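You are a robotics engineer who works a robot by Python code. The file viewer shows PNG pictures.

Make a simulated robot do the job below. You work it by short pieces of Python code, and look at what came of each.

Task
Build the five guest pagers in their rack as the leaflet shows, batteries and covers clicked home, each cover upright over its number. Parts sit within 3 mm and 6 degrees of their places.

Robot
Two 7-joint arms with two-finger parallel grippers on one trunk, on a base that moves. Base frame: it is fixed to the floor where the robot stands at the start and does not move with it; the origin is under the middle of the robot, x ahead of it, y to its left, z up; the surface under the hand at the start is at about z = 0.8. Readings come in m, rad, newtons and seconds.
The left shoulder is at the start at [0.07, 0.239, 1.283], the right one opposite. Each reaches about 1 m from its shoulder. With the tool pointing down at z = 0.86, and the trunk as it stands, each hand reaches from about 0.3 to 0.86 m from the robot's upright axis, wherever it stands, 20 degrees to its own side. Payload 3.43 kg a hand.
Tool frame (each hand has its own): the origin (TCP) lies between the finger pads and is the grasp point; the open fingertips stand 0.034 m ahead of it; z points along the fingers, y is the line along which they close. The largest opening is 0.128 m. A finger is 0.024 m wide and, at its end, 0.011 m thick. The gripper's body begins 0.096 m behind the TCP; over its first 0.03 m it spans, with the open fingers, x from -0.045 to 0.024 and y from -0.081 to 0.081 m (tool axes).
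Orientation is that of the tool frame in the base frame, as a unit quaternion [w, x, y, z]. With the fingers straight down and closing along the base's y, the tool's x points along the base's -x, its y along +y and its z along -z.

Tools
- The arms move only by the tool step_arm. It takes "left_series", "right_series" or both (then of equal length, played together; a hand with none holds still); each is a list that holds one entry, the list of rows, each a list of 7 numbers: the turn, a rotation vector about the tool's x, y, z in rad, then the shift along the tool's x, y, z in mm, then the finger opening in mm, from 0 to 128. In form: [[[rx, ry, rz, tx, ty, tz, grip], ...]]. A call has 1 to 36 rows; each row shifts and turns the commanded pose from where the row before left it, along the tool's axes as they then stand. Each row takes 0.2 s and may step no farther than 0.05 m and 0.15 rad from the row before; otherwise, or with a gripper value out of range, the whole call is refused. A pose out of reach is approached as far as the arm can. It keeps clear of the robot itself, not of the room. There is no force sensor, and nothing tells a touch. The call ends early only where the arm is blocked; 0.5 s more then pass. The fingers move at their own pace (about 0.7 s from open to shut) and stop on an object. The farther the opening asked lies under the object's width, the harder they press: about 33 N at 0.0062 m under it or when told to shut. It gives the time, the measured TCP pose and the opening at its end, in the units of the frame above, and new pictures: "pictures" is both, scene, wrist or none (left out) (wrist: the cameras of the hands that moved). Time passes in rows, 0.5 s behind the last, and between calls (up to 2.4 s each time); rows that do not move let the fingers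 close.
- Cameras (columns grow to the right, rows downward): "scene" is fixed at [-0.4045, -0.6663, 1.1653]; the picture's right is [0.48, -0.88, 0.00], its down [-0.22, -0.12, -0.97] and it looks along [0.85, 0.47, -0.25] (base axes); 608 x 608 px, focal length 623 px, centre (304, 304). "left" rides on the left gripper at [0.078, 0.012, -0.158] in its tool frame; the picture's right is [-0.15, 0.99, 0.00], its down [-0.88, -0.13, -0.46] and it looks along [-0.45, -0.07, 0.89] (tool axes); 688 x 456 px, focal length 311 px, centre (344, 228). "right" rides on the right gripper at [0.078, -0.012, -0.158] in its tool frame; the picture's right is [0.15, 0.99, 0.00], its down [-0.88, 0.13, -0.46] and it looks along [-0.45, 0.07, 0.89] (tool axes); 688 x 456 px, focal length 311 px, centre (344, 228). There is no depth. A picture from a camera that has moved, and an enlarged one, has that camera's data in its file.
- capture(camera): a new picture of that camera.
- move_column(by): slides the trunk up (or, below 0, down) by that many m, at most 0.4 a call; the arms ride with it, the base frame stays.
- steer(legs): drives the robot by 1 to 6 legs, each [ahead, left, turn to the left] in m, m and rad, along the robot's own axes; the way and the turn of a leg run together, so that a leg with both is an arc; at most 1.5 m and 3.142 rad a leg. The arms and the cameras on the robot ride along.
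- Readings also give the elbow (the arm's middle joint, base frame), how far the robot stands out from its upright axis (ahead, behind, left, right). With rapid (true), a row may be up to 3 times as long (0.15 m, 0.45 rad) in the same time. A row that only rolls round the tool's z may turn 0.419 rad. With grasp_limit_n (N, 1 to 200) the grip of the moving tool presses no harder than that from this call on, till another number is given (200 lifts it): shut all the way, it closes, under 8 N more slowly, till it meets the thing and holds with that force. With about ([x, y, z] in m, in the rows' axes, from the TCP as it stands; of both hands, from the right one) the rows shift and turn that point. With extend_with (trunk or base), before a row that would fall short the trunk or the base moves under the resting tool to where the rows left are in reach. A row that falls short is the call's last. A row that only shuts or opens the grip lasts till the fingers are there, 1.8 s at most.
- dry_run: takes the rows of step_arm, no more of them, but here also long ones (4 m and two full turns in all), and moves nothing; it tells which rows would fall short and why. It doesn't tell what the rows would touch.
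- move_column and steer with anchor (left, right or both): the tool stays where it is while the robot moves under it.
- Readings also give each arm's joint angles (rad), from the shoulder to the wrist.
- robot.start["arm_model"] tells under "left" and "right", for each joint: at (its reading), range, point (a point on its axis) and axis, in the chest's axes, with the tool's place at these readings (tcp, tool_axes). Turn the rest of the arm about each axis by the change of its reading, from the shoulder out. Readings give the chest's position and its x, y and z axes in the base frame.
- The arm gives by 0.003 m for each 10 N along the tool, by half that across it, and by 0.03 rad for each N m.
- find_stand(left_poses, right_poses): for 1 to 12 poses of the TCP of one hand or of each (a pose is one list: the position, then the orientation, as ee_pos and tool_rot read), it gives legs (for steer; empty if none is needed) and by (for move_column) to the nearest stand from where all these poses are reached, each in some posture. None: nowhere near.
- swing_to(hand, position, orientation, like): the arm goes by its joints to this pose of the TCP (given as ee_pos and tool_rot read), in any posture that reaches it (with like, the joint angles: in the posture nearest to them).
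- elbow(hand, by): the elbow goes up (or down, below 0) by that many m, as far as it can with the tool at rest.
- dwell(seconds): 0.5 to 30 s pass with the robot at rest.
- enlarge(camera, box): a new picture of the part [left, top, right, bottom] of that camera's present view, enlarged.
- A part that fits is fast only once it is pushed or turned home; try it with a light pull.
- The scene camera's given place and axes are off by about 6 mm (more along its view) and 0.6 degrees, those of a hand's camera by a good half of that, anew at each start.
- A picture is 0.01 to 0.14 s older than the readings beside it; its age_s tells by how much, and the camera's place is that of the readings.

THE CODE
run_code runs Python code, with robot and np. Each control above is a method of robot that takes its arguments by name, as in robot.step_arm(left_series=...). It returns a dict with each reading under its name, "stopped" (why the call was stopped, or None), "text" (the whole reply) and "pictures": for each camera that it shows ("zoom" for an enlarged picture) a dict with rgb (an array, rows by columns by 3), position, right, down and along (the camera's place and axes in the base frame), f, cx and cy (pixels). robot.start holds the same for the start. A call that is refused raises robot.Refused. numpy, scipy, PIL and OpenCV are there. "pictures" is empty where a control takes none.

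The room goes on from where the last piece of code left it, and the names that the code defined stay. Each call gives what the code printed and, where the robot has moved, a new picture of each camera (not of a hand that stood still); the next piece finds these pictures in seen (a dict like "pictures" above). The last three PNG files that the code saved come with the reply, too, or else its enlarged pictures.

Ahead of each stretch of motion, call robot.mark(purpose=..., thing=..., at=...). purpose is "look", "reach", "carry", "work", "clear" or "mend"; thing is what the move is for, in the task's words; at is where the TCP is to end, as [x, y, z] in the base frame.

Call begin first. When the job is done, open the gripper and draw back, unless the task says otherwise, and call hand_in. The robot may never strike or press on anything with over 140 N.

Request:
begin()

```text
The code runs in /workdir/runs/start0.
t: 0.0
left_ee_pos: [0.7315, 0.0705, 1.0553]
left_tool_rot: [-0.001, 0.0, 1.0, 0.001]
left_grip_width: 0.128
left_joint angles: [1.243, 0.12, -0.826, 1.162, 0.929, -2.019, 0.761]
left_elbow: [0.4849, 0.264, 1.1674]
right_ee_pos: [0.4802, -0.2063, 1.0555]
right_tool_rot: [-0.002, -0.001, 1.0, 0.0]
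right_grip_width: 0.1281
right_joint angles: [1.319, 0.789, -1.215, 2.224, -1.609, 1.815, -1.744]
right_elbow: [0.386, -0.5215, 1.2161]
trunk travel left (down, up): [-0.763, 0.177]
robot x, y, heading: [-0.0021, 0.0004, 0.002]
stands out: [0.79, 0.299, 0.352, 0.602]
chest position: [0.0058, -0.0021, 1.2813]
chest axes: [[1.0, 0.0, -0.0046], [0.0, 1.0, 0.001], [0.0046, -0.001, 1.0]]
at 0 s; pictures: scene, right, left
```

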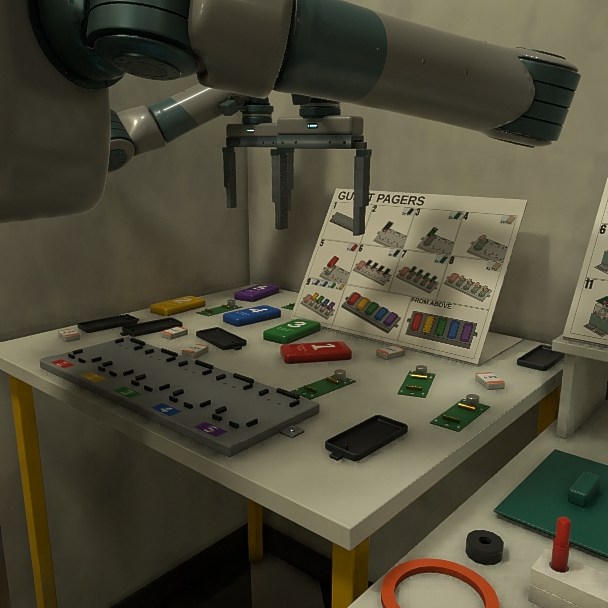

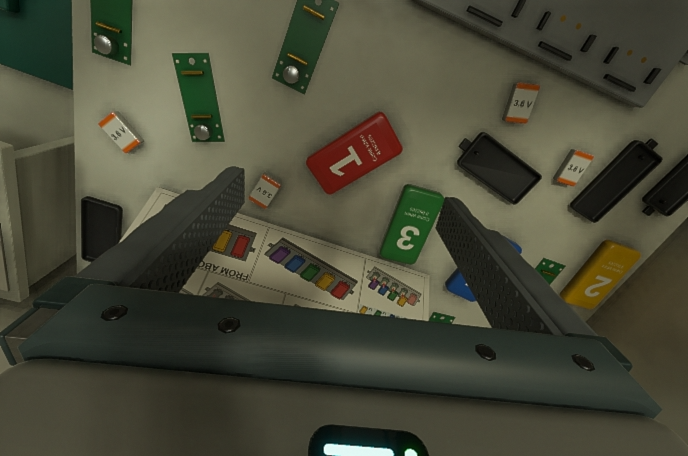

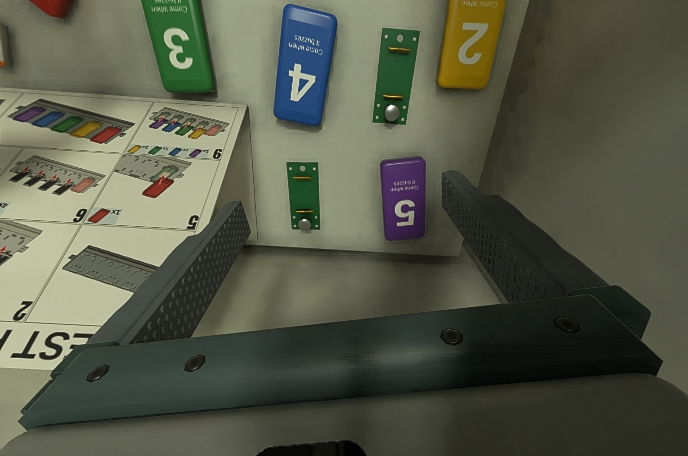

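```python
from PIL import Image
import os
print(os.getcwd())
def save(p,name,scale=1):
    im=Image.fromarray(np.asarray(p['rgb']).astype('uint8'))
    if scale!=1: im=im.resize((int(im.width*scale),int(im.height*scale)),Image.LANCZOS)
    im.save(name)
r=robot.enlarge(camera='scene',box=[300,180,535,370])
print(r.keys()); p=r['pictures']['zoom']; print({k:(v if k!='rgb' else v.shape) for k,v in p.items()})
save(p,'leaf.png',1.5)
print(robot.start.keys()); print(robot.start['arm_model'])
for k,p in robot.start['pictures'].items(): print(k,{k:(v if k!='rgb' else v.shape) for k,v in p.items()})
```

```text
/workdir/runs/start0
dict_keys(['stopped', 'text', '2.59 times; it has an f, cx and cy of its own', 'pictures'])
{'position': array([-0.4045, -0.6663,  1.1653]), 'right': array([ 0.484 , -0.8751,  0.    ]), 'down': array([-0.2213, -0.1224, -0.9675]), 'along': array([ 0.8466,  0.4682, -0.2529]), 'f': 1611.5, 'cx': 10.3, 'cy': 379.0, 'age_s': 0.12, 'rgb': (608, 608, 3)}
dict_keys(['stopped', 'text', 't', 'left_ee_pos', 'left_tool_rot', 'left_grip_width', 'left_joint angles', 'left_elbow', 'right_ee_pos', 'right_tool_rot', 'right_grip_width', 'right_joint angles', 'right_elbow', 'trunk travel left (down, up)', 'robot x, y, heading', 'stands out', 'chest position', 'chest axes', 'pictures', 'arm_model'])
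{'left': {'at': [1.24215, 0.12043, -0.82519, 1.16274, 0.92782, -2.01987, 0.76149], 'range': [[-1.15192, 2.96706], [-0.40143, 2.56563], [-2.56563, 2.56563], [0.03491, 2.51327], [-2.86234, 2.86234], [-2.00713, 2.00713], [-3.00197, 3.00197]], 'point': [[0.0641, 0.1645, 0.0005], [0.0641, 0.2407, 0.0004], [0.185, 0.2561, -0.0402], [0.477, 0.2682, -0.115], [0.5712, 0.2143, -0.085], [0.7196, 0.0721, 0.0156], [0.7201, 0.0721, -0.0394]], 'axis': [[0.0, -1.0, 0.001], [0.3185, 0.0009, 0.9479], [-0.9411, -0.1198, 0.3163], [-0.1567, -0.6742, -0.7217], [-0.6485, 0.6214, -0.4397], [-0.6901, -0.7237, -0.0049], [-0.0078, 0.0007, 1.0]], 'slides': [False, False, False, False, False, False, False], 'tcp': [0.7215, 0.0719, -0.2204], 'tool_axes': [[-1.0, 0.0001, -0.0078], [0.0002, 1.0, -0.0007], [0.0078, -0.0007, -1.0]]}, 'right': {'at': [1.32034, 0.78924, -1.21527, 2.22337, -1.60972, 1.81567, -1.74358], 'range': [[-1.15192, 2.96706], [-0.40143, 2.56563], [-2.56563, 2.56563], [0.03491, 2.51327], [-2.86234, 2.86234], [-2.00713, 2.00713], [-3.00197, 3.00197]], 'point': [[0.0641, -0.1621, 0.0008], [0.0641, -0.2382, 0.0009], [0.1519, -0.3295, -0.0211], [0.3806, -0.5208, -0.0666], [0.4306, -0.4232, -0.0414], [0.4684, -0.2044, 0.0142], [0.4689, -0.2044, -0.0408]], 'axis': [[0.0, -1.0, 0.001], [-0.2435, -0.0009, -0.9699], [0.6832, -0.71, -0.1708], [-0.0114, -0.2442, 0.9696], [0.1653, 0.9559, 0.2427], [-0.985, 0.1724, -0.0083], [0.0082, -0.0012, -1.0]], 'slides': [False, False, False, False, False, False, False], 'tcp': [0.4704, -0.2046, -0.2218], 'tool_axes': [[-1.0, 0.0004, -0.0082], [0.0004, 1.0, -0.0012], [0.0082, -0.0012, -1.0]]}}
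scene {'position': array([-0.4045, -0.6663,  1.1653]), 'right': array([ 0.484 , -0.8751,  0.    ]), 'down': array([-0.2213, -0.1224, -0.9675]), 'along': array([ 0.8466,  0.4682, -0.2529]), 'f': 622.9, 'cx': 304.0, 'cy': 304.0, 'age_s': 0.12, 'rgb': (608, 608, 3)}
right {'position': array([ 0.4023, -0.2184,  1.2148]), 'right': array([-1.461e-01,  9.893e-01, -3.000e-04]), 'down': array([0.8813, 0.1303, 0.4542]), 'along': array([ 0.4494,  0.0661, -0.8909]), 'f': 311.4, 'cx': 344.0, 'cy': 228.0, 'age_s': 0.04, 'rgb': (456, 688, 3)}
left {'position': array([0.6552, 0.0811, 1.2145]), 'right': array([0.1462, 0.9893, 0.0013]), 'down': array([ 0.8813, -0.1308,  0.454 ]), 'along': array([ 0.4494, -0.0652, -0.891 ]), 'f': 311.4, 'cx': 344.0, 'cy': 228.0, 'age_s': 0.03, 'rgb': (456, 688, 3)}
at 0 s; pictures: leaf.png
```

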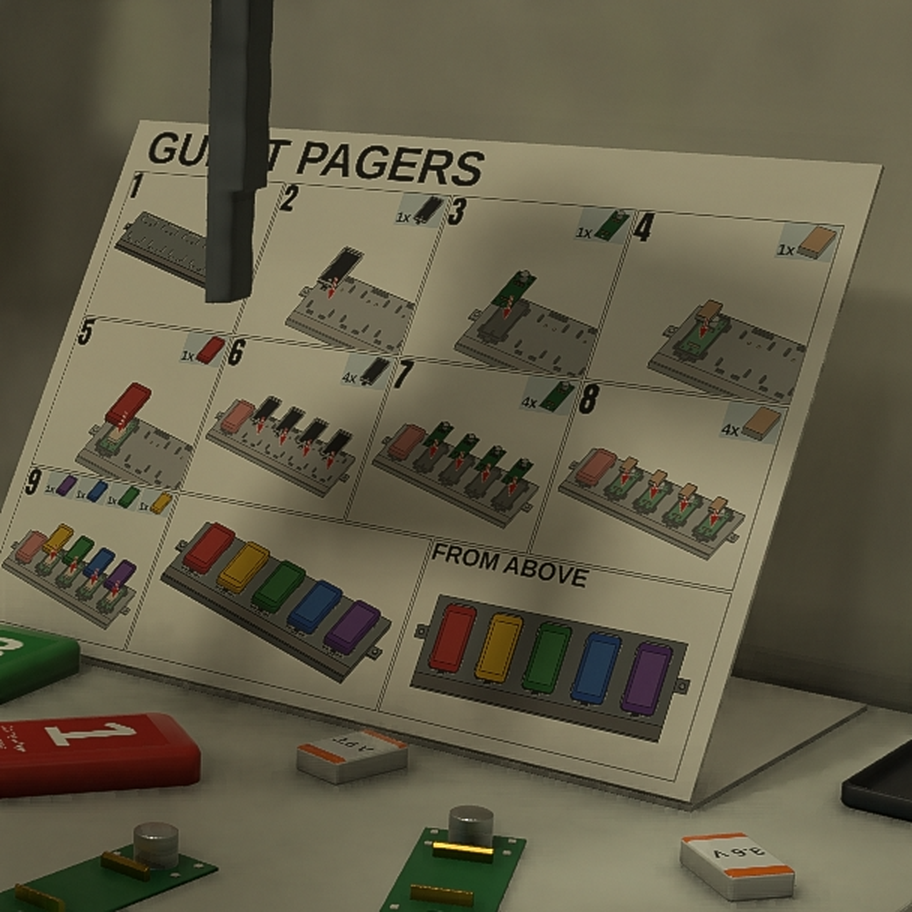

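```python
def zoom(cam,box,name,scale=1.5):
    r=robot.enlarge(camera=cam,box=box); p=r['pictures']['zoom']; save(p,name,scale); return p
zoom('scene',[362,215,462,285],'a.png',1.8)
zoom('scene',[430,215,530,295],'b.png',1.8)
zoom('scene',[300,255,420,355],'c.png',1.8)
```

```text
at 0 s; pictures: a.png, b.png, c.png
```

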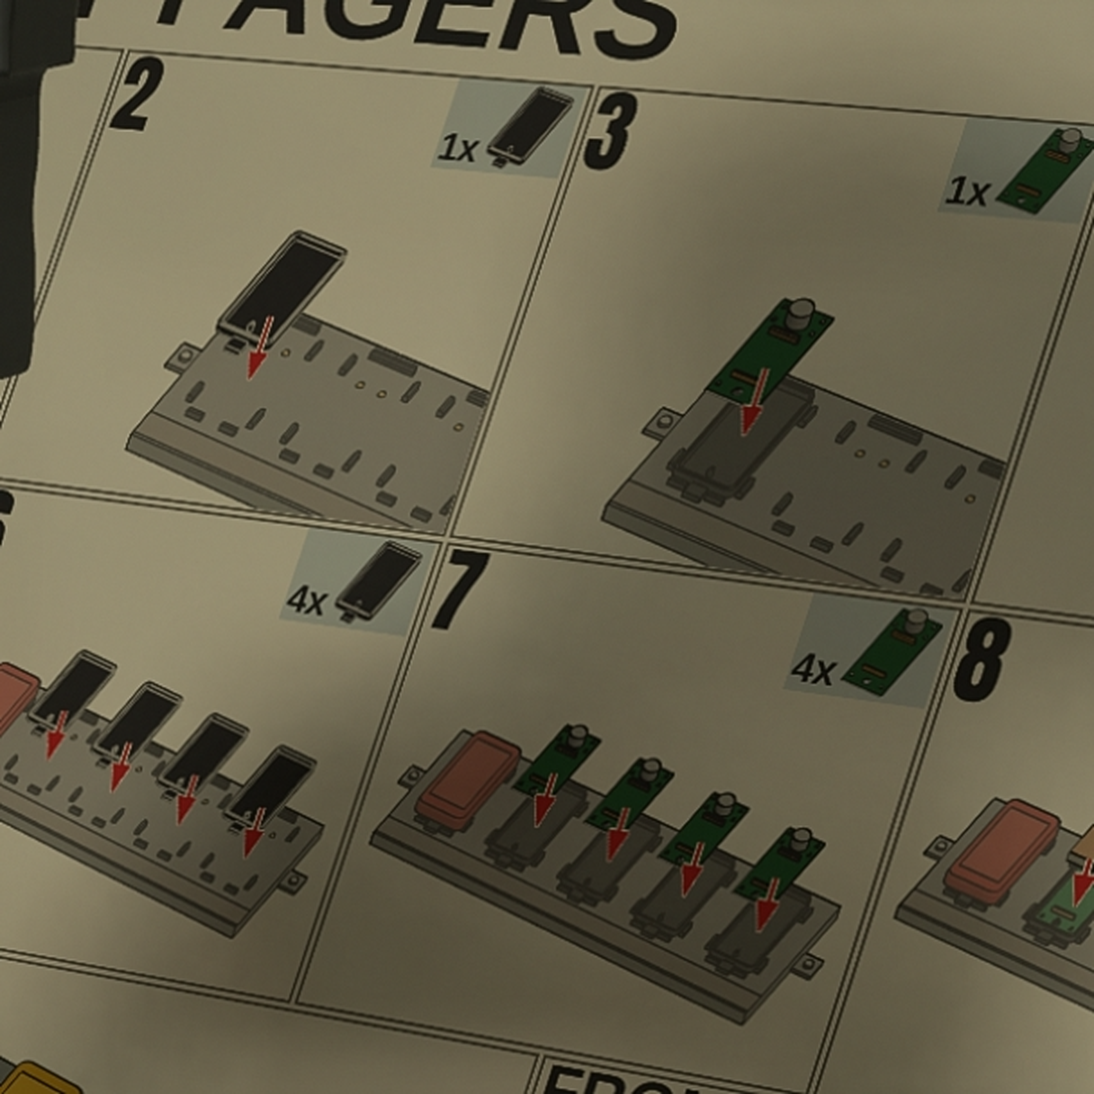

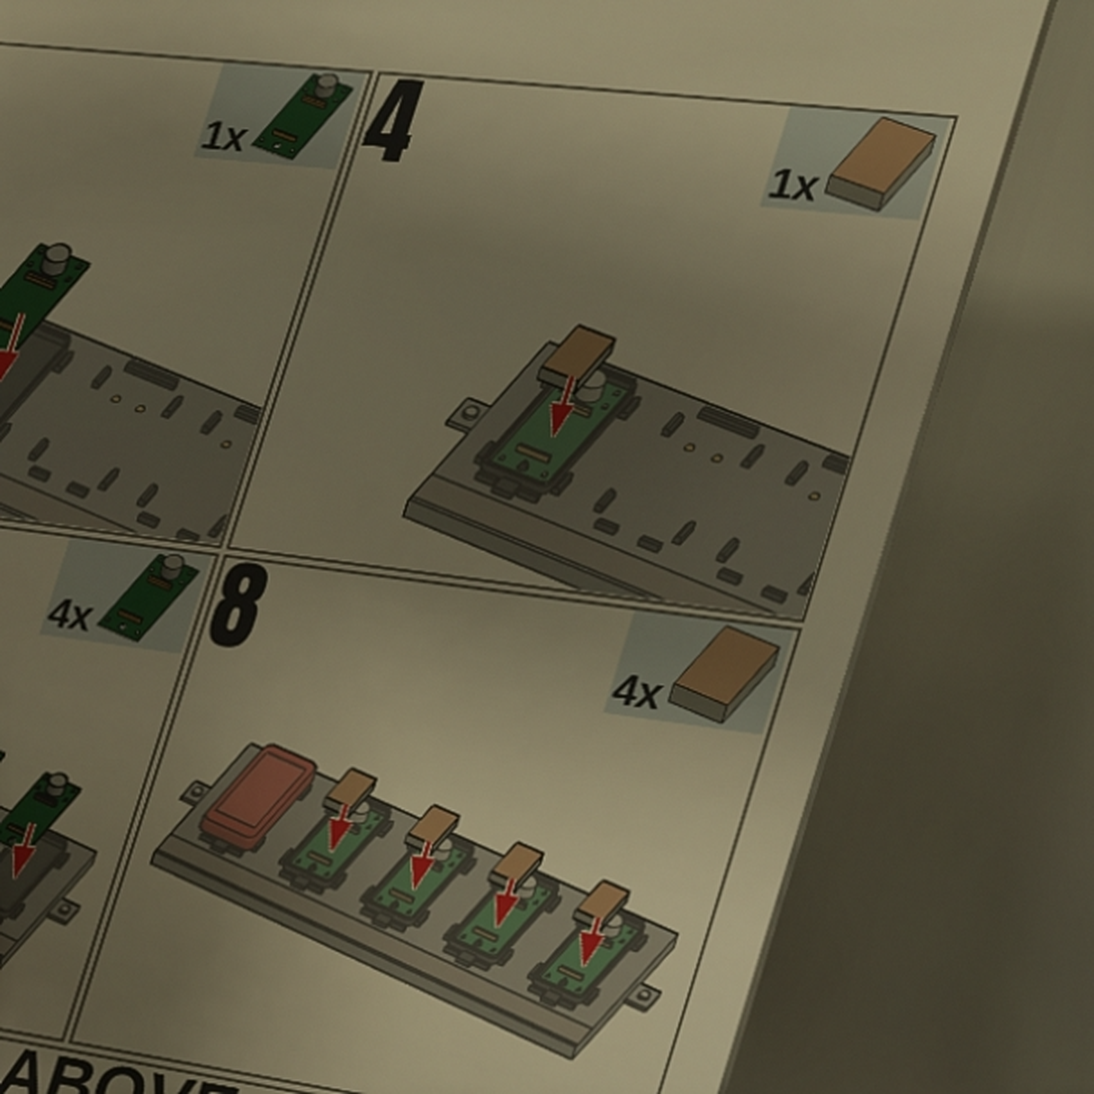

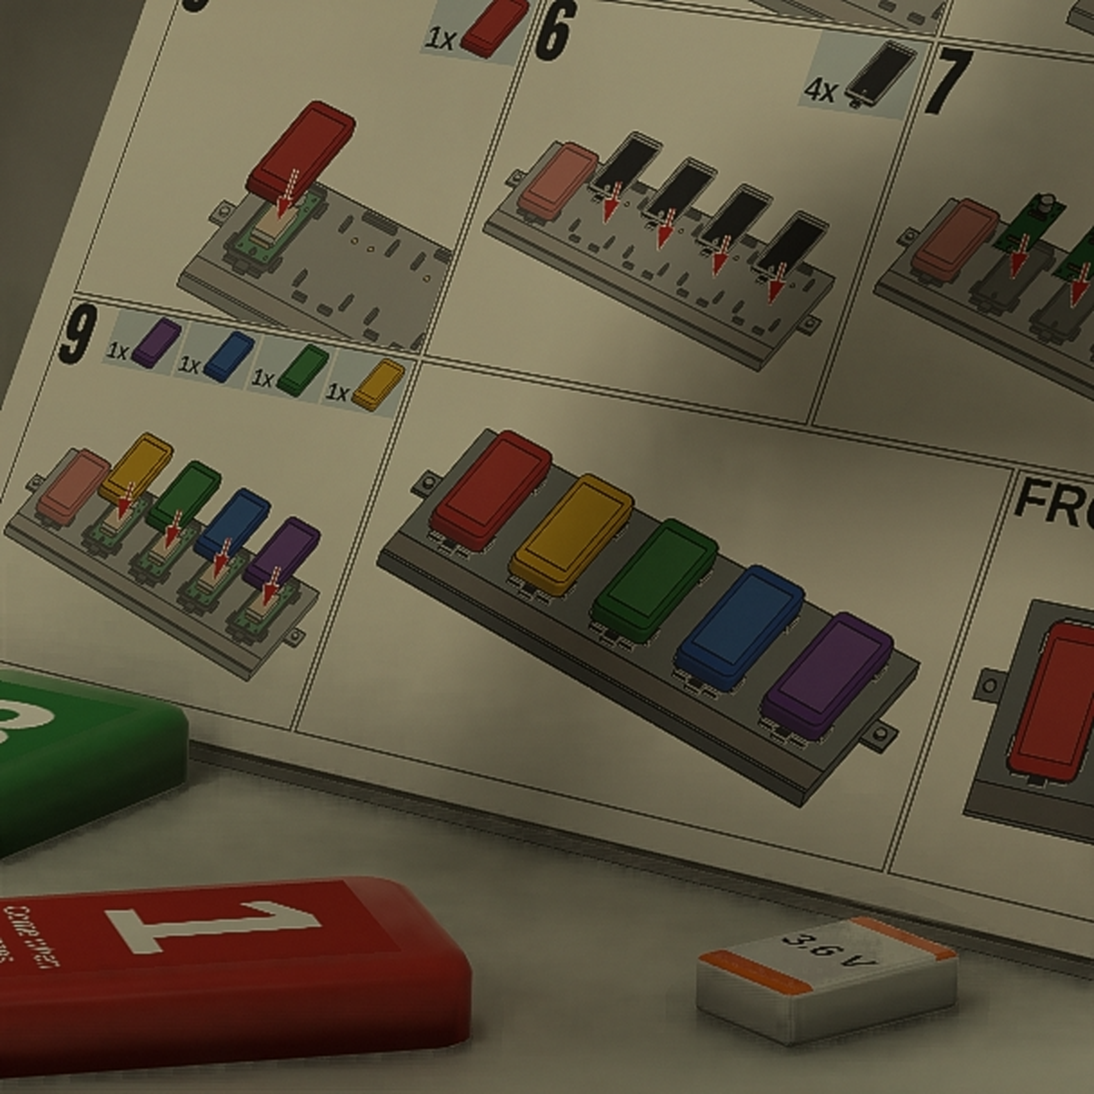

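```python
zoom('scene',[30,310,190,430],'a.png',1.8)
zoom('scene',[170,350,330,470],'b.png',1.8)
zoom('scene',[300,350,510,470],'c.png',1.8)
```

```text
at 0 s; pictures: a.png, b.png, c.png
```

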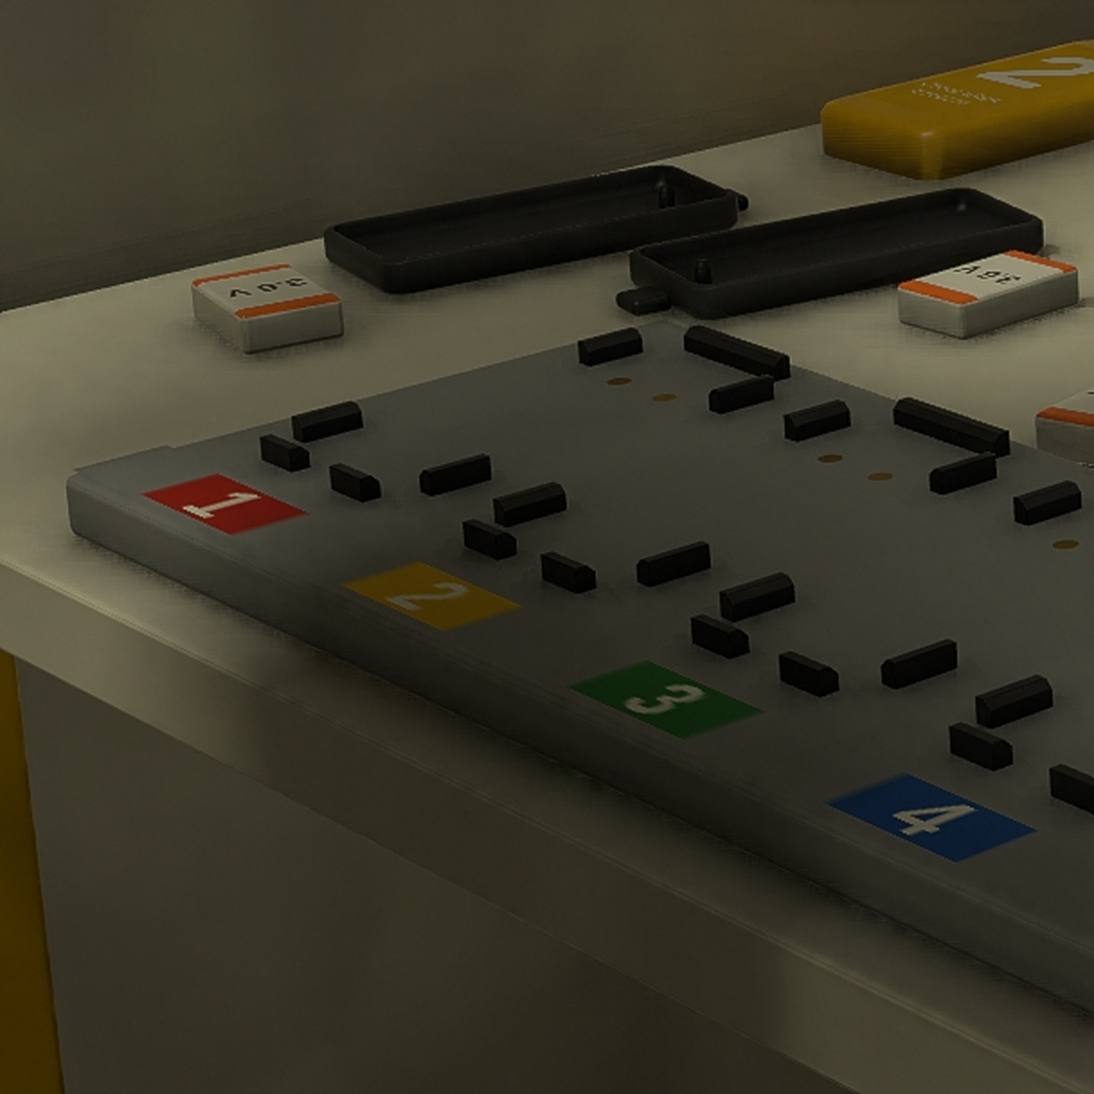

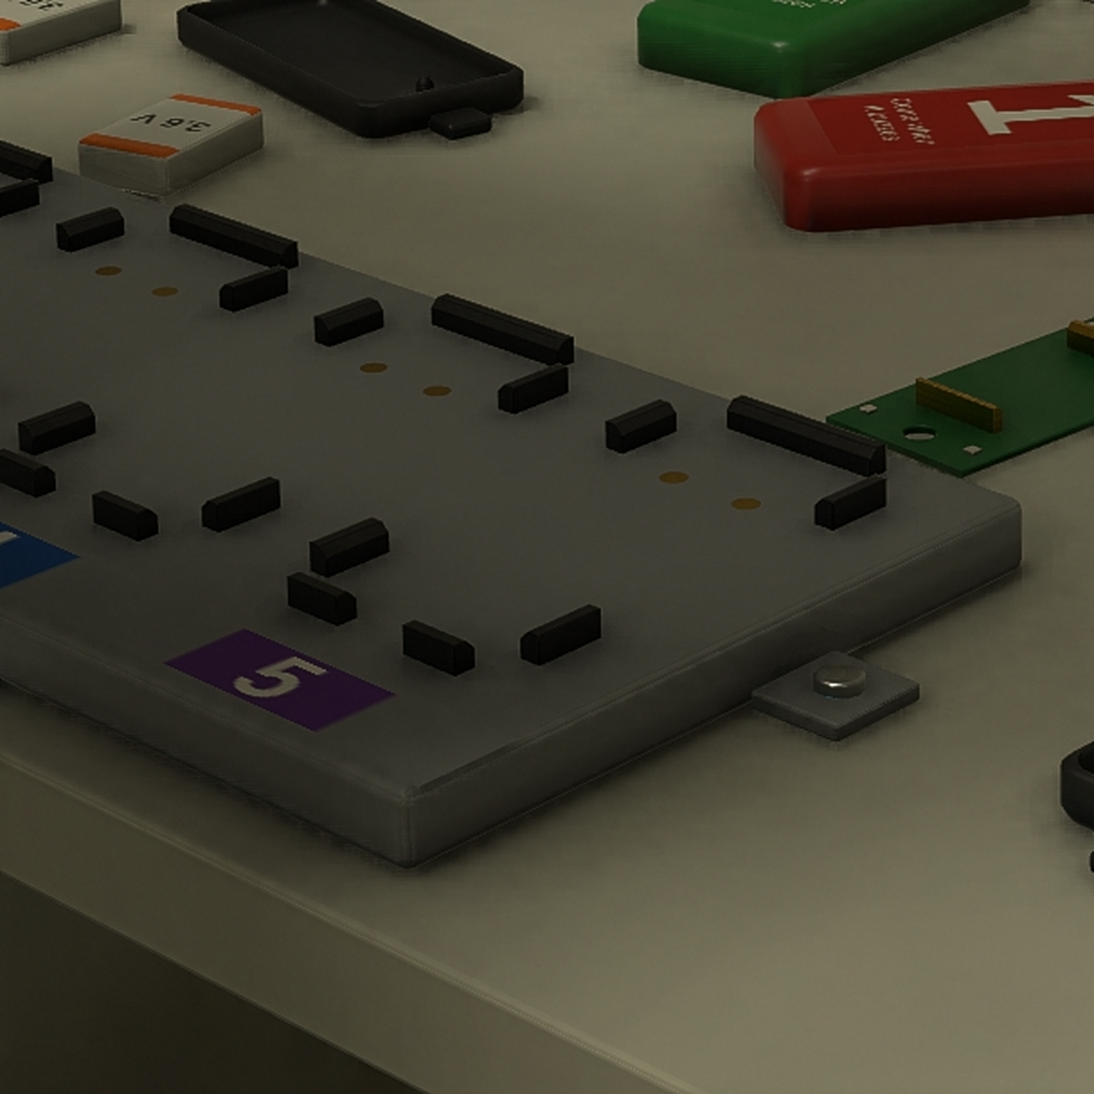

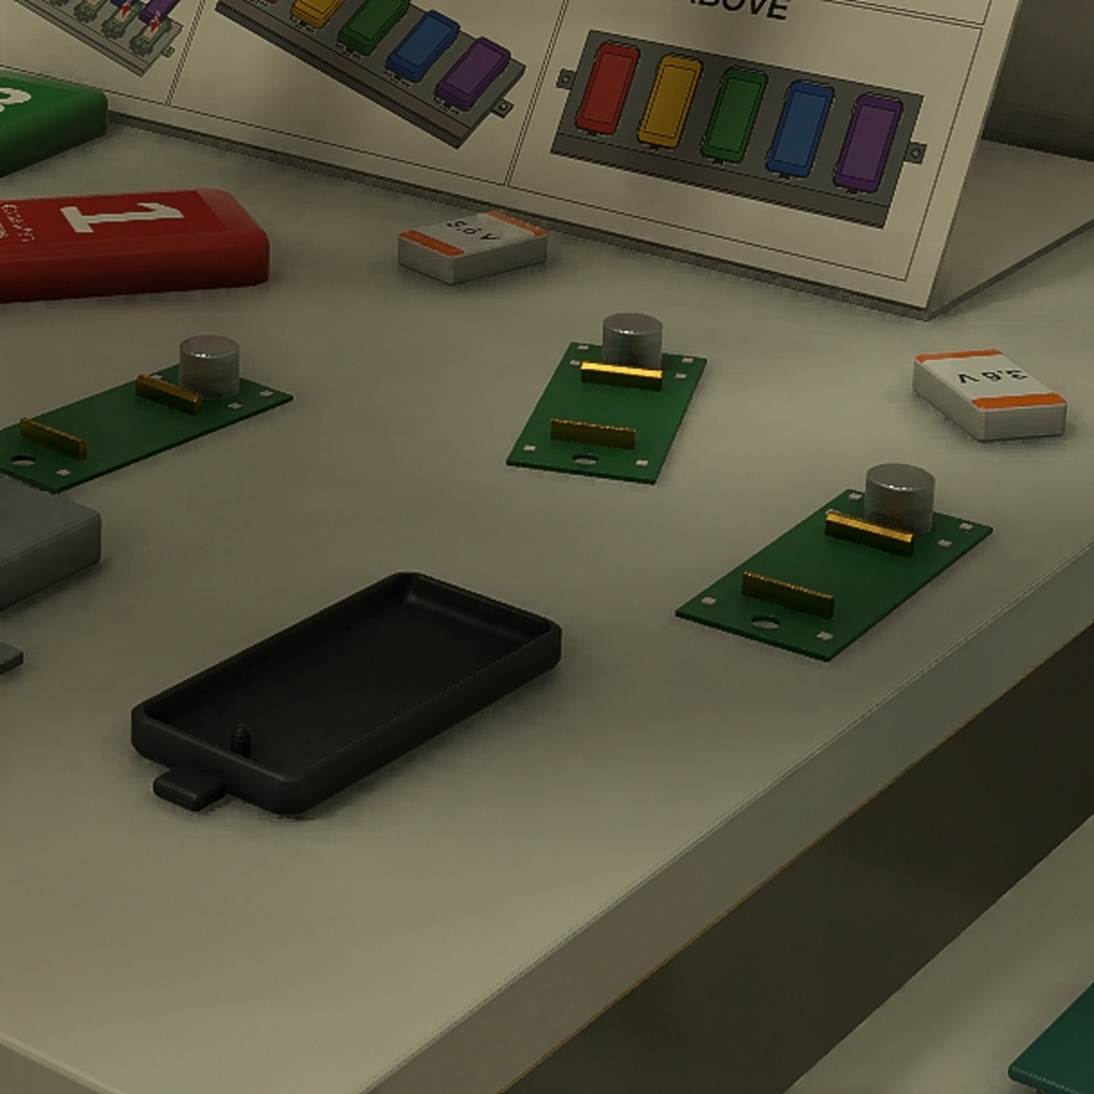

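```python
import cv2
from scipy.spatial.transform import Rotation as Rot
np.set_printoptions(precision=4,suppress=True,linewidth=160)
def ray(p,u,v):
    d=np.array(p['along'])+np.array(p['right'])*(u-p['cx'])/p['f']+np.array(p['down'])*(v-p['cy'])/p['f']
    return np.array(p['position'],float),d/np.linalg.norm(d)
def onz(p,u,v,z):
    o,d=ray(p,u,v); return o+d*(z-o[2])/d[2]
def proj(p,X):
    X=np.asarray(X,float)-np.array(p['position'])
    w=X@np.array(p['along'])
    return np.stack([p['cx']+p['f']*(X@np.array(p['right']))/w, p['cy']+p['f']*(X@np.array(p['down']))/w],-1)
def tri(obs):
    A=np.zeros((3,3));b=np.zeros(3)
    rs=[ray(*o) for o in obs]
    for o,d in rs:
        M=np.eye(3)-np.outer(d,d);A+=M;b+=M@o
    X=np.linalg.solve(A,b)
    return X,[np.linalg.norm(np.cross(X-o,d)) for o,d in rs]
def ortho(p,x0,x1,y0,y1,z,res=0.001,grid=0.05,gain=1.0):
    # image up = +x, image left = +y
    H=int(round((x1-x0)/res));W=int(round((y1-y0)/res))
    xs=x1-(np.arange(H)+.5)*res; ys=y1-(np.arange(W)+.5)*res
    X,Y=np.meshgrid(xs,ys,indexing='ij')
    uv=proj(p,np.stack([X,Y,np.full_like(X,z)],-1))
    im=cv2.remap(np.asarray(p['rgb']).astype('uint8'),(uv[...,0]-.5).astype('float32'),(uv[...,1]-.5).astype('float32'),cv2.INTER_CUBIC)
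    im=(255*(im/255.)**(1/gain)).astype('uint8').copy()
    if grid:
        for x in np.arange(np.ceil(x0/grid)*grid,x1,grid):
            r=int((x1-x)/res); cv2.line(im,(0,r),(12,r),(0,255,255),1); cv2.putText(im,'%.3f'%x,(14,r+4),0,0.4,(0,255,255),1)
            for y in np.arange(np.ceil(y0/grid)*grid,y1,grid):
                c=int((y1-y)/res); cv2.drawMarker(im,(c,r),(0,255,255),0,5,1)
        for y in np.arange(np.ceil(y0/grid)*grid,y1,grid):
            c=int((y1-y)/res); cv2.putText(im,'%.3f'%y,(c-20,12),0,0.35,(0,255,255),1)
    return im
def sv(im,name): Image.fromarray(im).save(name)
S0=robot.start['pictures']
sv(ortho(S0['scene'],0.1,1.0,-0.6,0.45,0.8,gain=1.4),'a.png')
sv(ortho(S0['right'],0.1,1.0,-0.6,0.45,0.8,gain=1.4),'b.png')
sv(ortho(S0['left'],0.1,1.0,-0.6,0.45,0.8,gain=1.4),'c.png')
```

```text
at 0 s; pictures: a.png, b.png, c.png
```

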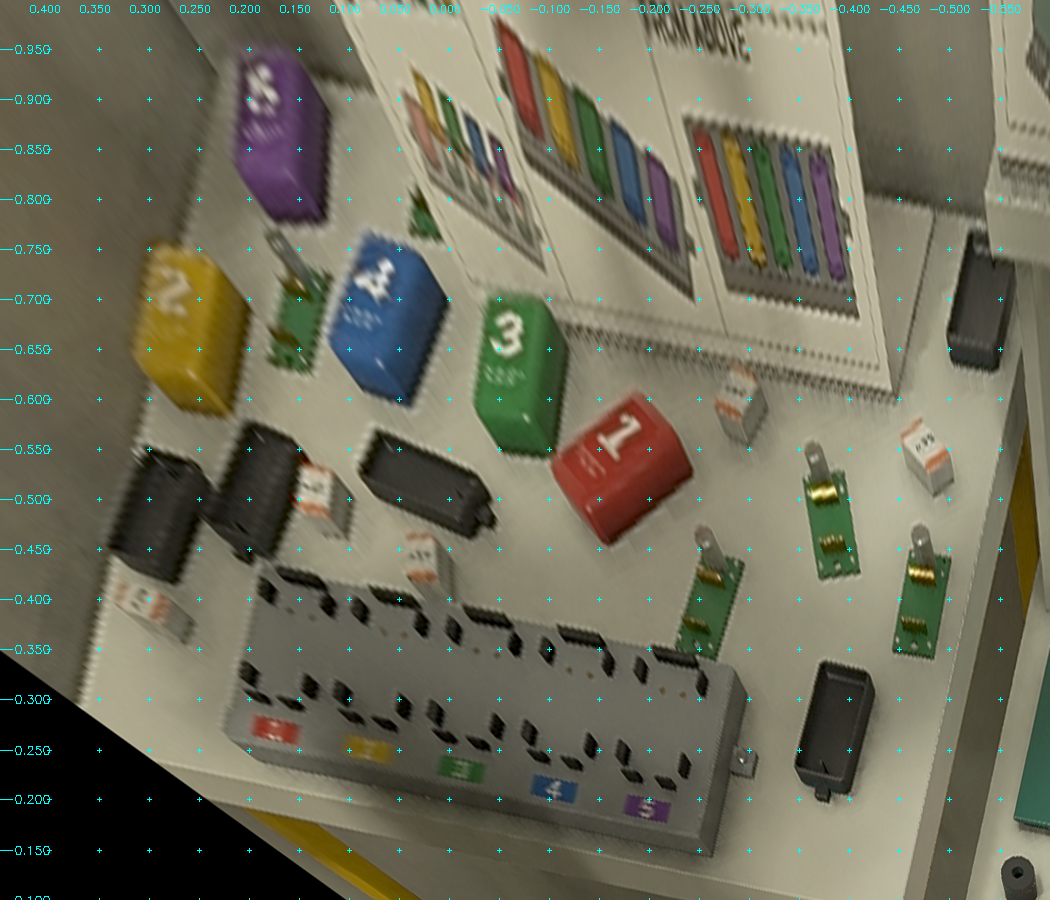

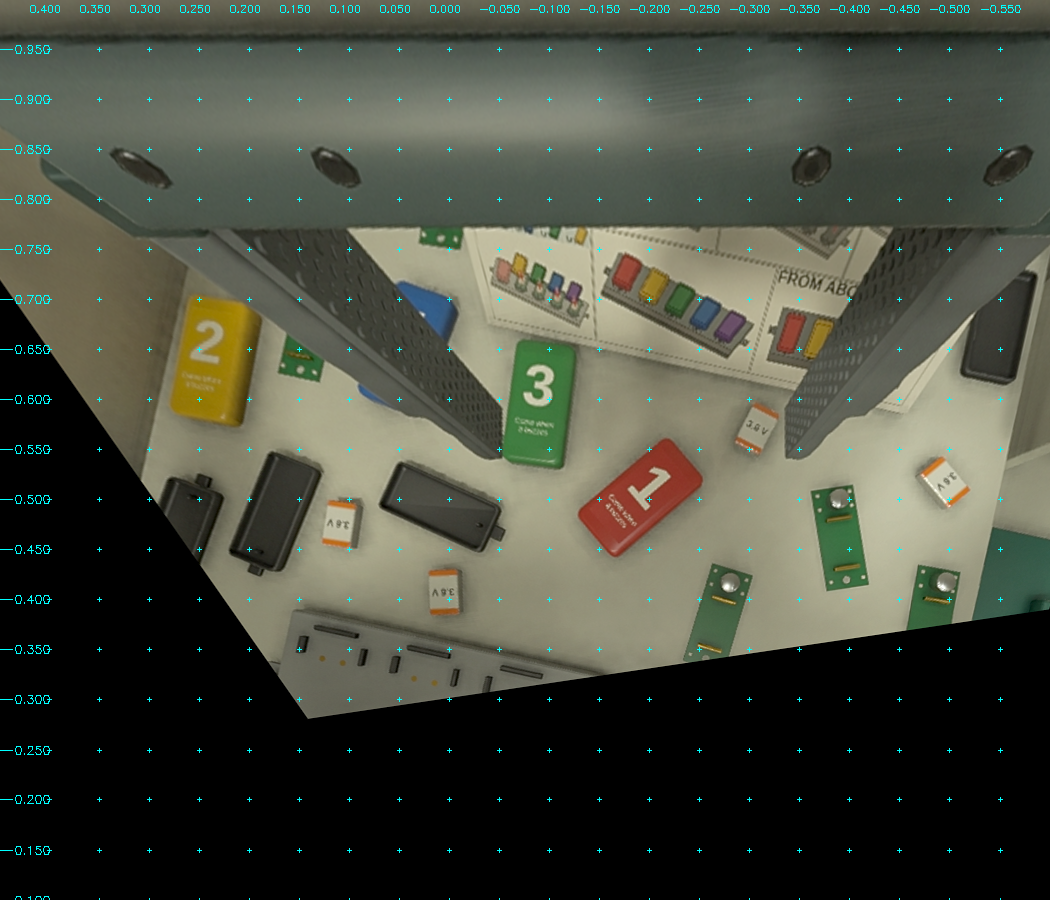

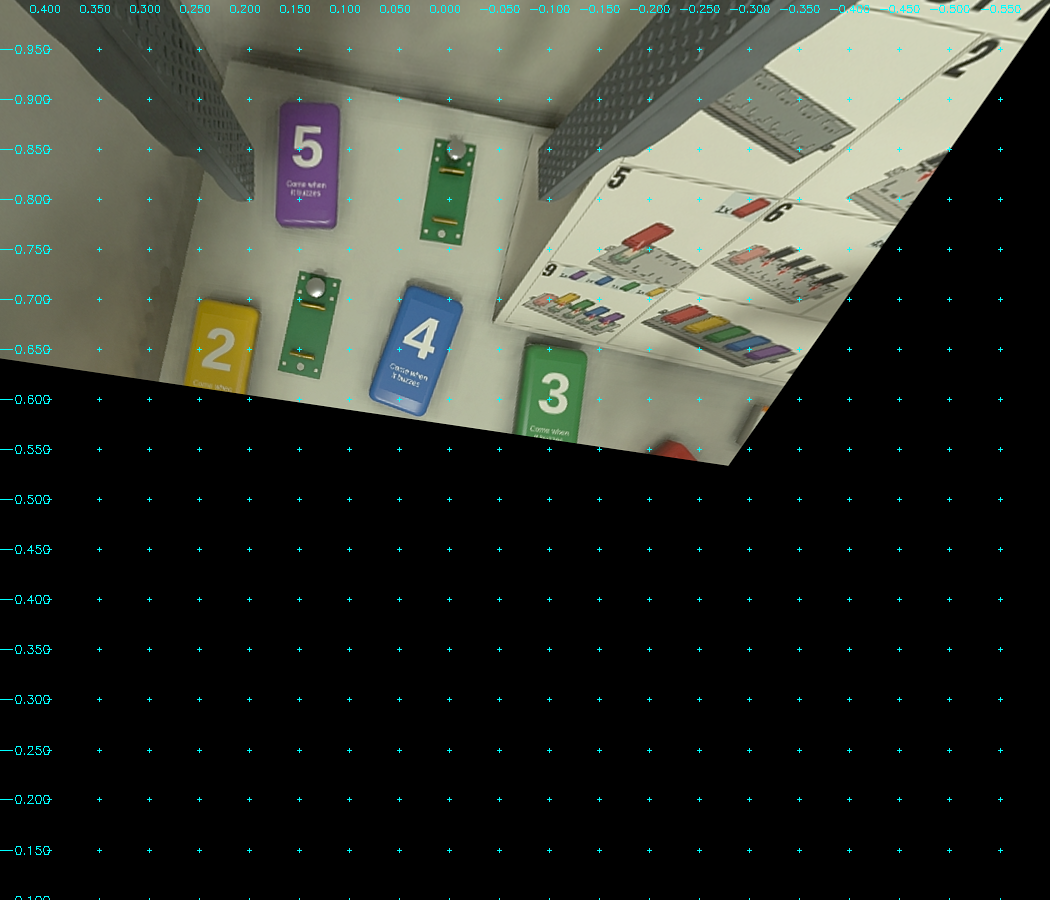

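```python
import time,pickle
def hires(cam,k=3,region=None):
    W,H=(608,608) if cam=='scene' else (688,456)
    big=np.zeros((H*k,W*k,3),'uint8'); base=None
    for i in range(k):
        for j in range(k):
            b=[W*j/k,H*i/k,W*(j+1)/k,H*(i+1)/k]
            if region is not None and (b[2]<=region[0] or b[0]>=region[2] or b[3]<=region[1] or b[1]>=region[3]): continue
            p=robot.enlarge(camera=cam,box=b)['pictures']['zoom']
            if base is None:
                base={kk:p[kk] for kk in ['position','right','down','along']}
                base['f']=(622.9 if cam=='scene' else 311.4)*k; base['cx']=W*k/2; base['cy']=H*k/2
            s=base['f']/p['f']
            M=np.array([[s,0,base['cx']-s*p['cx']+.5*s-.5],[0,s,base['cy']-s*p['cy']+.5*s-.5]])
            w=cv2.warpAffine(np.asarray(p['rgb']).astype('uint8'),M,(W*k,H*k),flags=cv2.INTER_LINEAR,borderMode=cv2.BORDER_REPLICATE)
            big[H*i:H*(i+1),W*j:W*(j+1)]=w[H*i:H*(i+1),W*j:W*(j+1)]
            last=(b,p['f'],p['cx'],p['cy'],p['rgb'].shape)
    base['rgb']=big; base['cam']=cam; base['k']=k; base['last']=last
    return base
t0=time.time()
HR0=hires('right',4,[0,0,688,340]); print(time.time()-t0,HR0['last'])
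HL0=hires('left',4,[0,0,688,340]); print(time.time()-t0,HL0['last'])
HS0=hires('scene',4,[0,160,608,600]); print(time.time()-t0,HS0['last'])
sv(ortho(HR0,0.3,0.75,-0.6,-0.1,0.8,res=0.0004,gain=1.4),'a.png')
sv(ortho(HR0,0.28,0.75,-0.15,0.35,0.8,res=0.0004,gain=1.4),'b.png')
sv(ortho(HL0,0.55,0.95,-0.15,0.35,0.8,res=0.0004,gain=1.4),'c.png')
```

```text
9.322281122207642 ([516.0, 228.0, 688.0, 342.0], 1245.7, -688.0, 0.0, (456, 688, 3))
18.326747179031372 ([516.0, 228.0, 688.0, 342.0], 1245.7, -688.0, 0.0, (456, 688, 3))
28.89715576171875 ([456.0, 456.0, 608.0, 608.0], 2491.4, -608.0, -608.0, (608, 608, 3))
at 0 s; pictures: a.png, b.png, c.png
```

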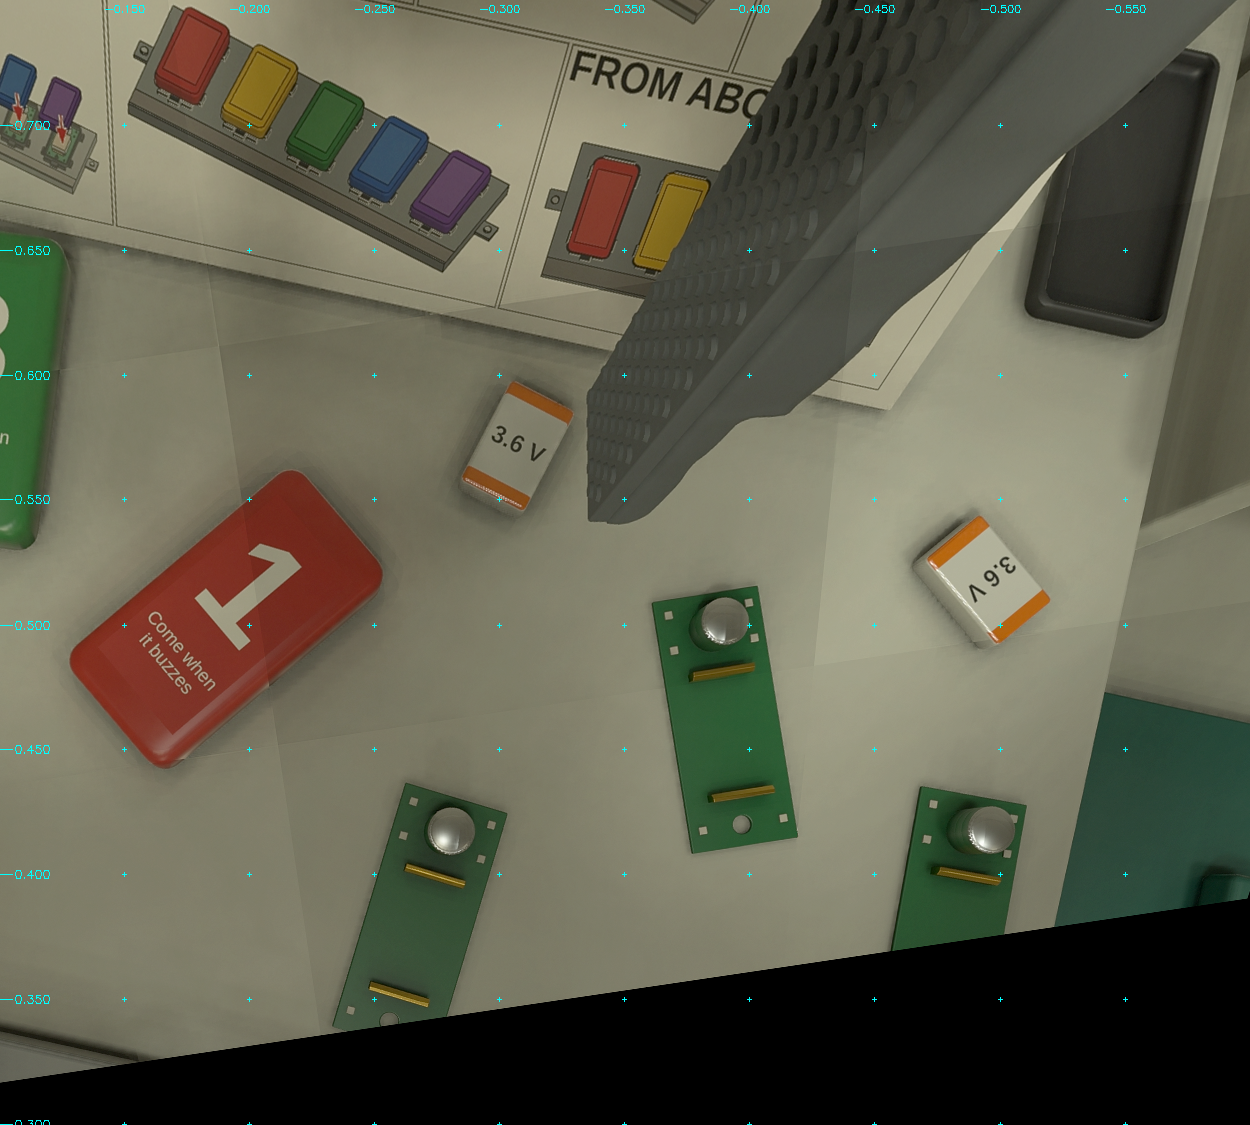

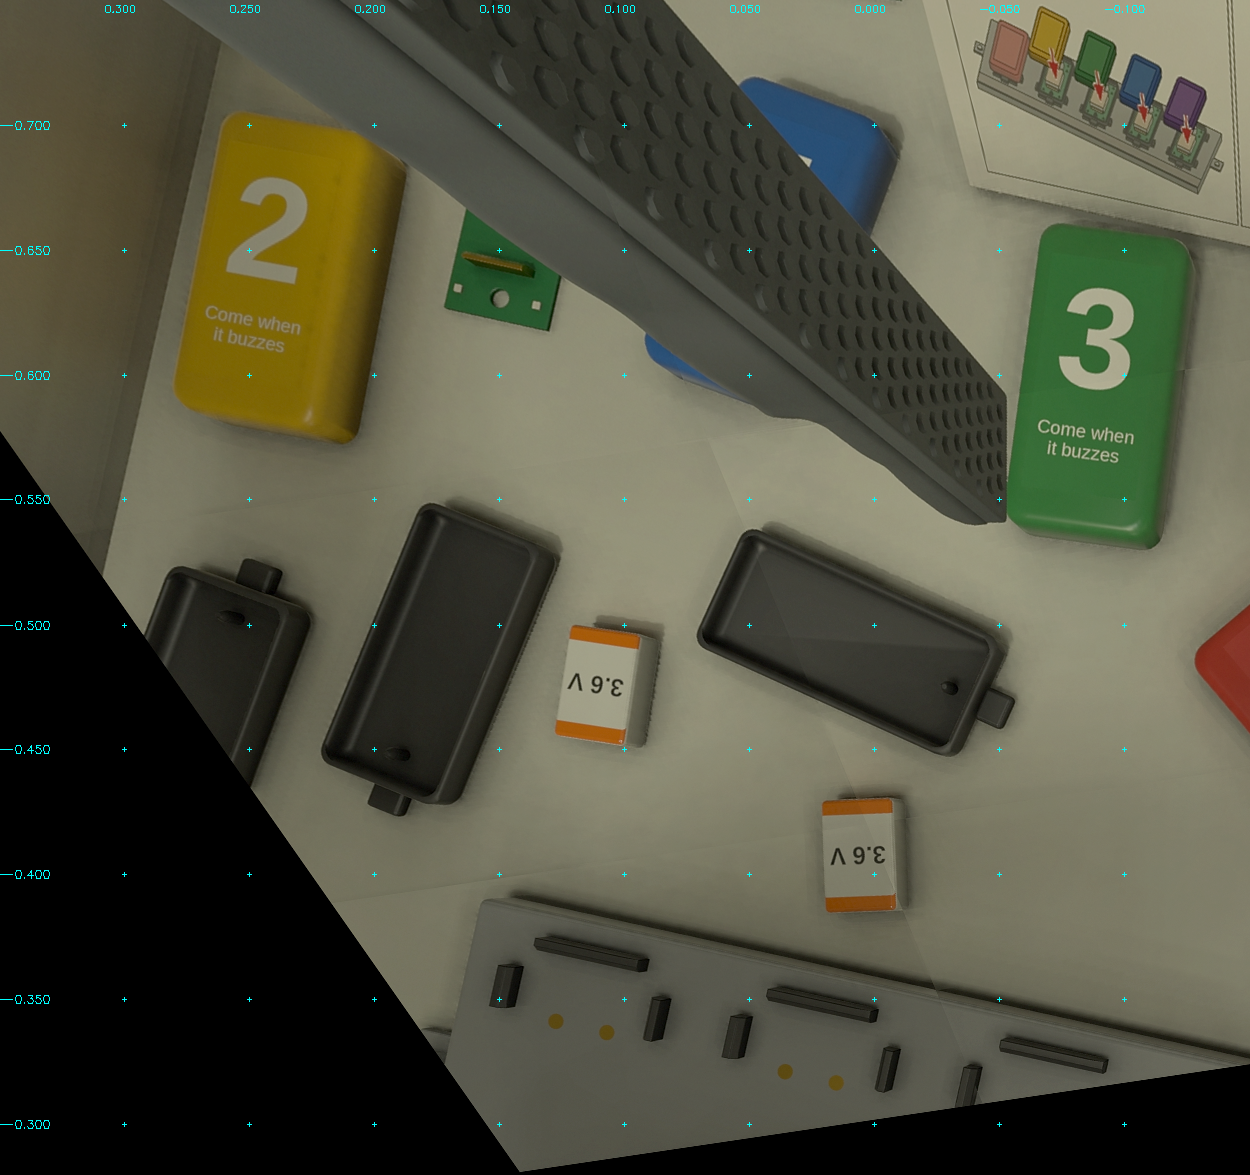

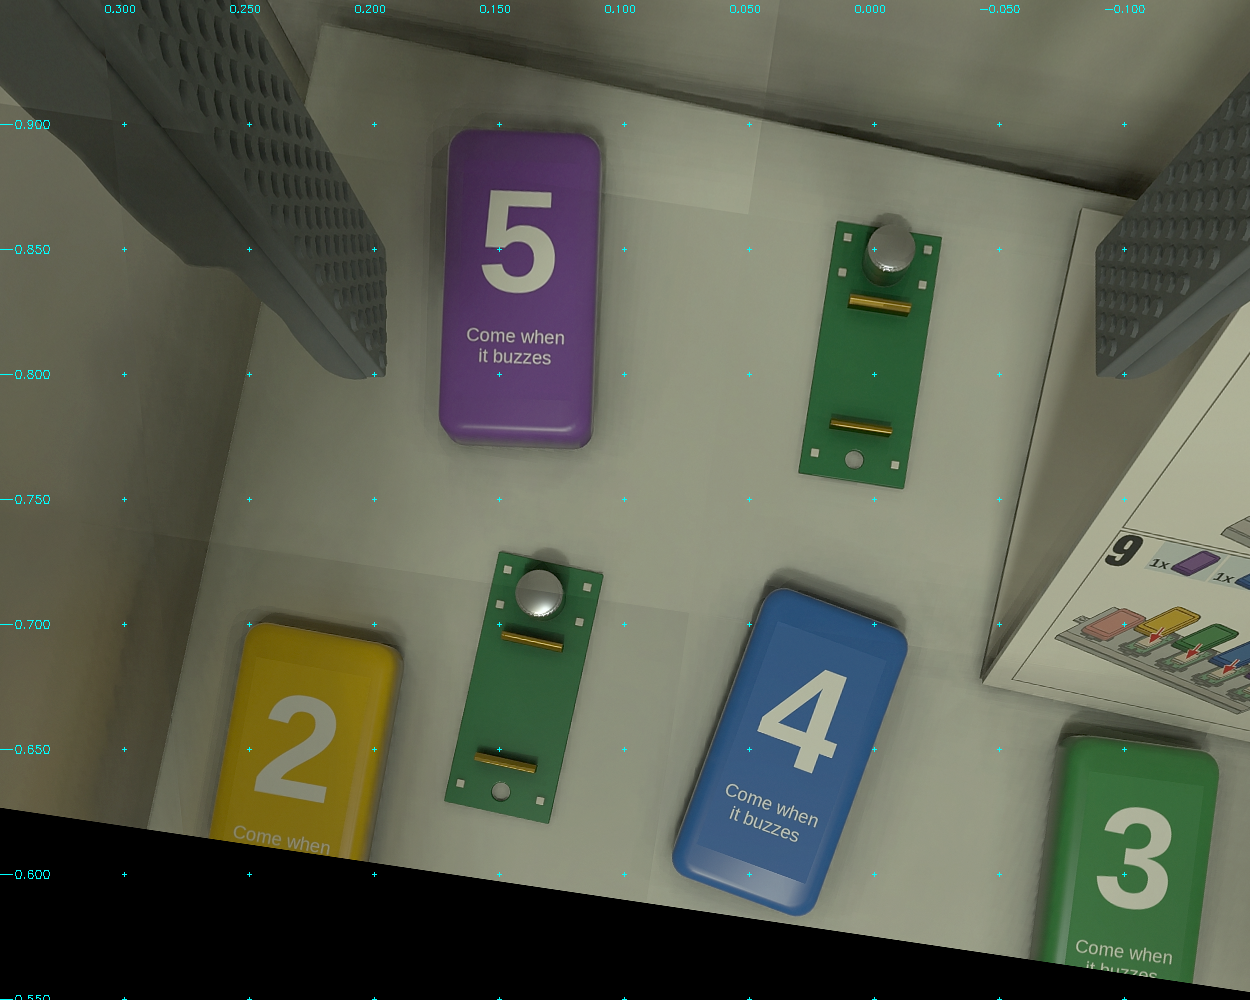

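```python
def gam(im,g): return (255*(np.asarray(im)/255.)**(1/g)).astype('uint8')
def crop(p,box,name,scale=1,g=1.4,step=None):
    x0,y0,x1,y1=[int(b) for b in box]
    im=gam(p['rgb'][y0:y1,x0:x1],g)
    im=cv2.resize(im,None,fx=scale,fy=scale,interpolation=cv2.INTER_CUBIC).copy()
    if step:
        for x in range((x0//step+1)*step,x1,step):
            c=int((x-x0)*scale); cv2.line(im,(c,0),(c,8),(0,255,255),1); cv2.putText(im,str(x),(c-14,20),0,0.4,(0,255,255),1)
        for y in range((y0//step+1)*step,y1,step):
            c=int((y-y0)*scale); cv2.line(im,(0,c),(8,c),(0,255,255),1); cv2.putText(im,str(y),(10,c+4),0,0.4,(0,255,255),1)
    if name: sv(im,name)
    return im
crop(S0['scene'],[0,0,608,608],'a.png',2,1.8,50)
crop(HL0,[0,0,2752,1368],'b.png',0.5,1.6,200)
crop(HR0,[0,0,2752,1368],'c.png',0.5,1.6,200)
```

```text
at 0 s; pictures: a.png, b.png, c.png
```

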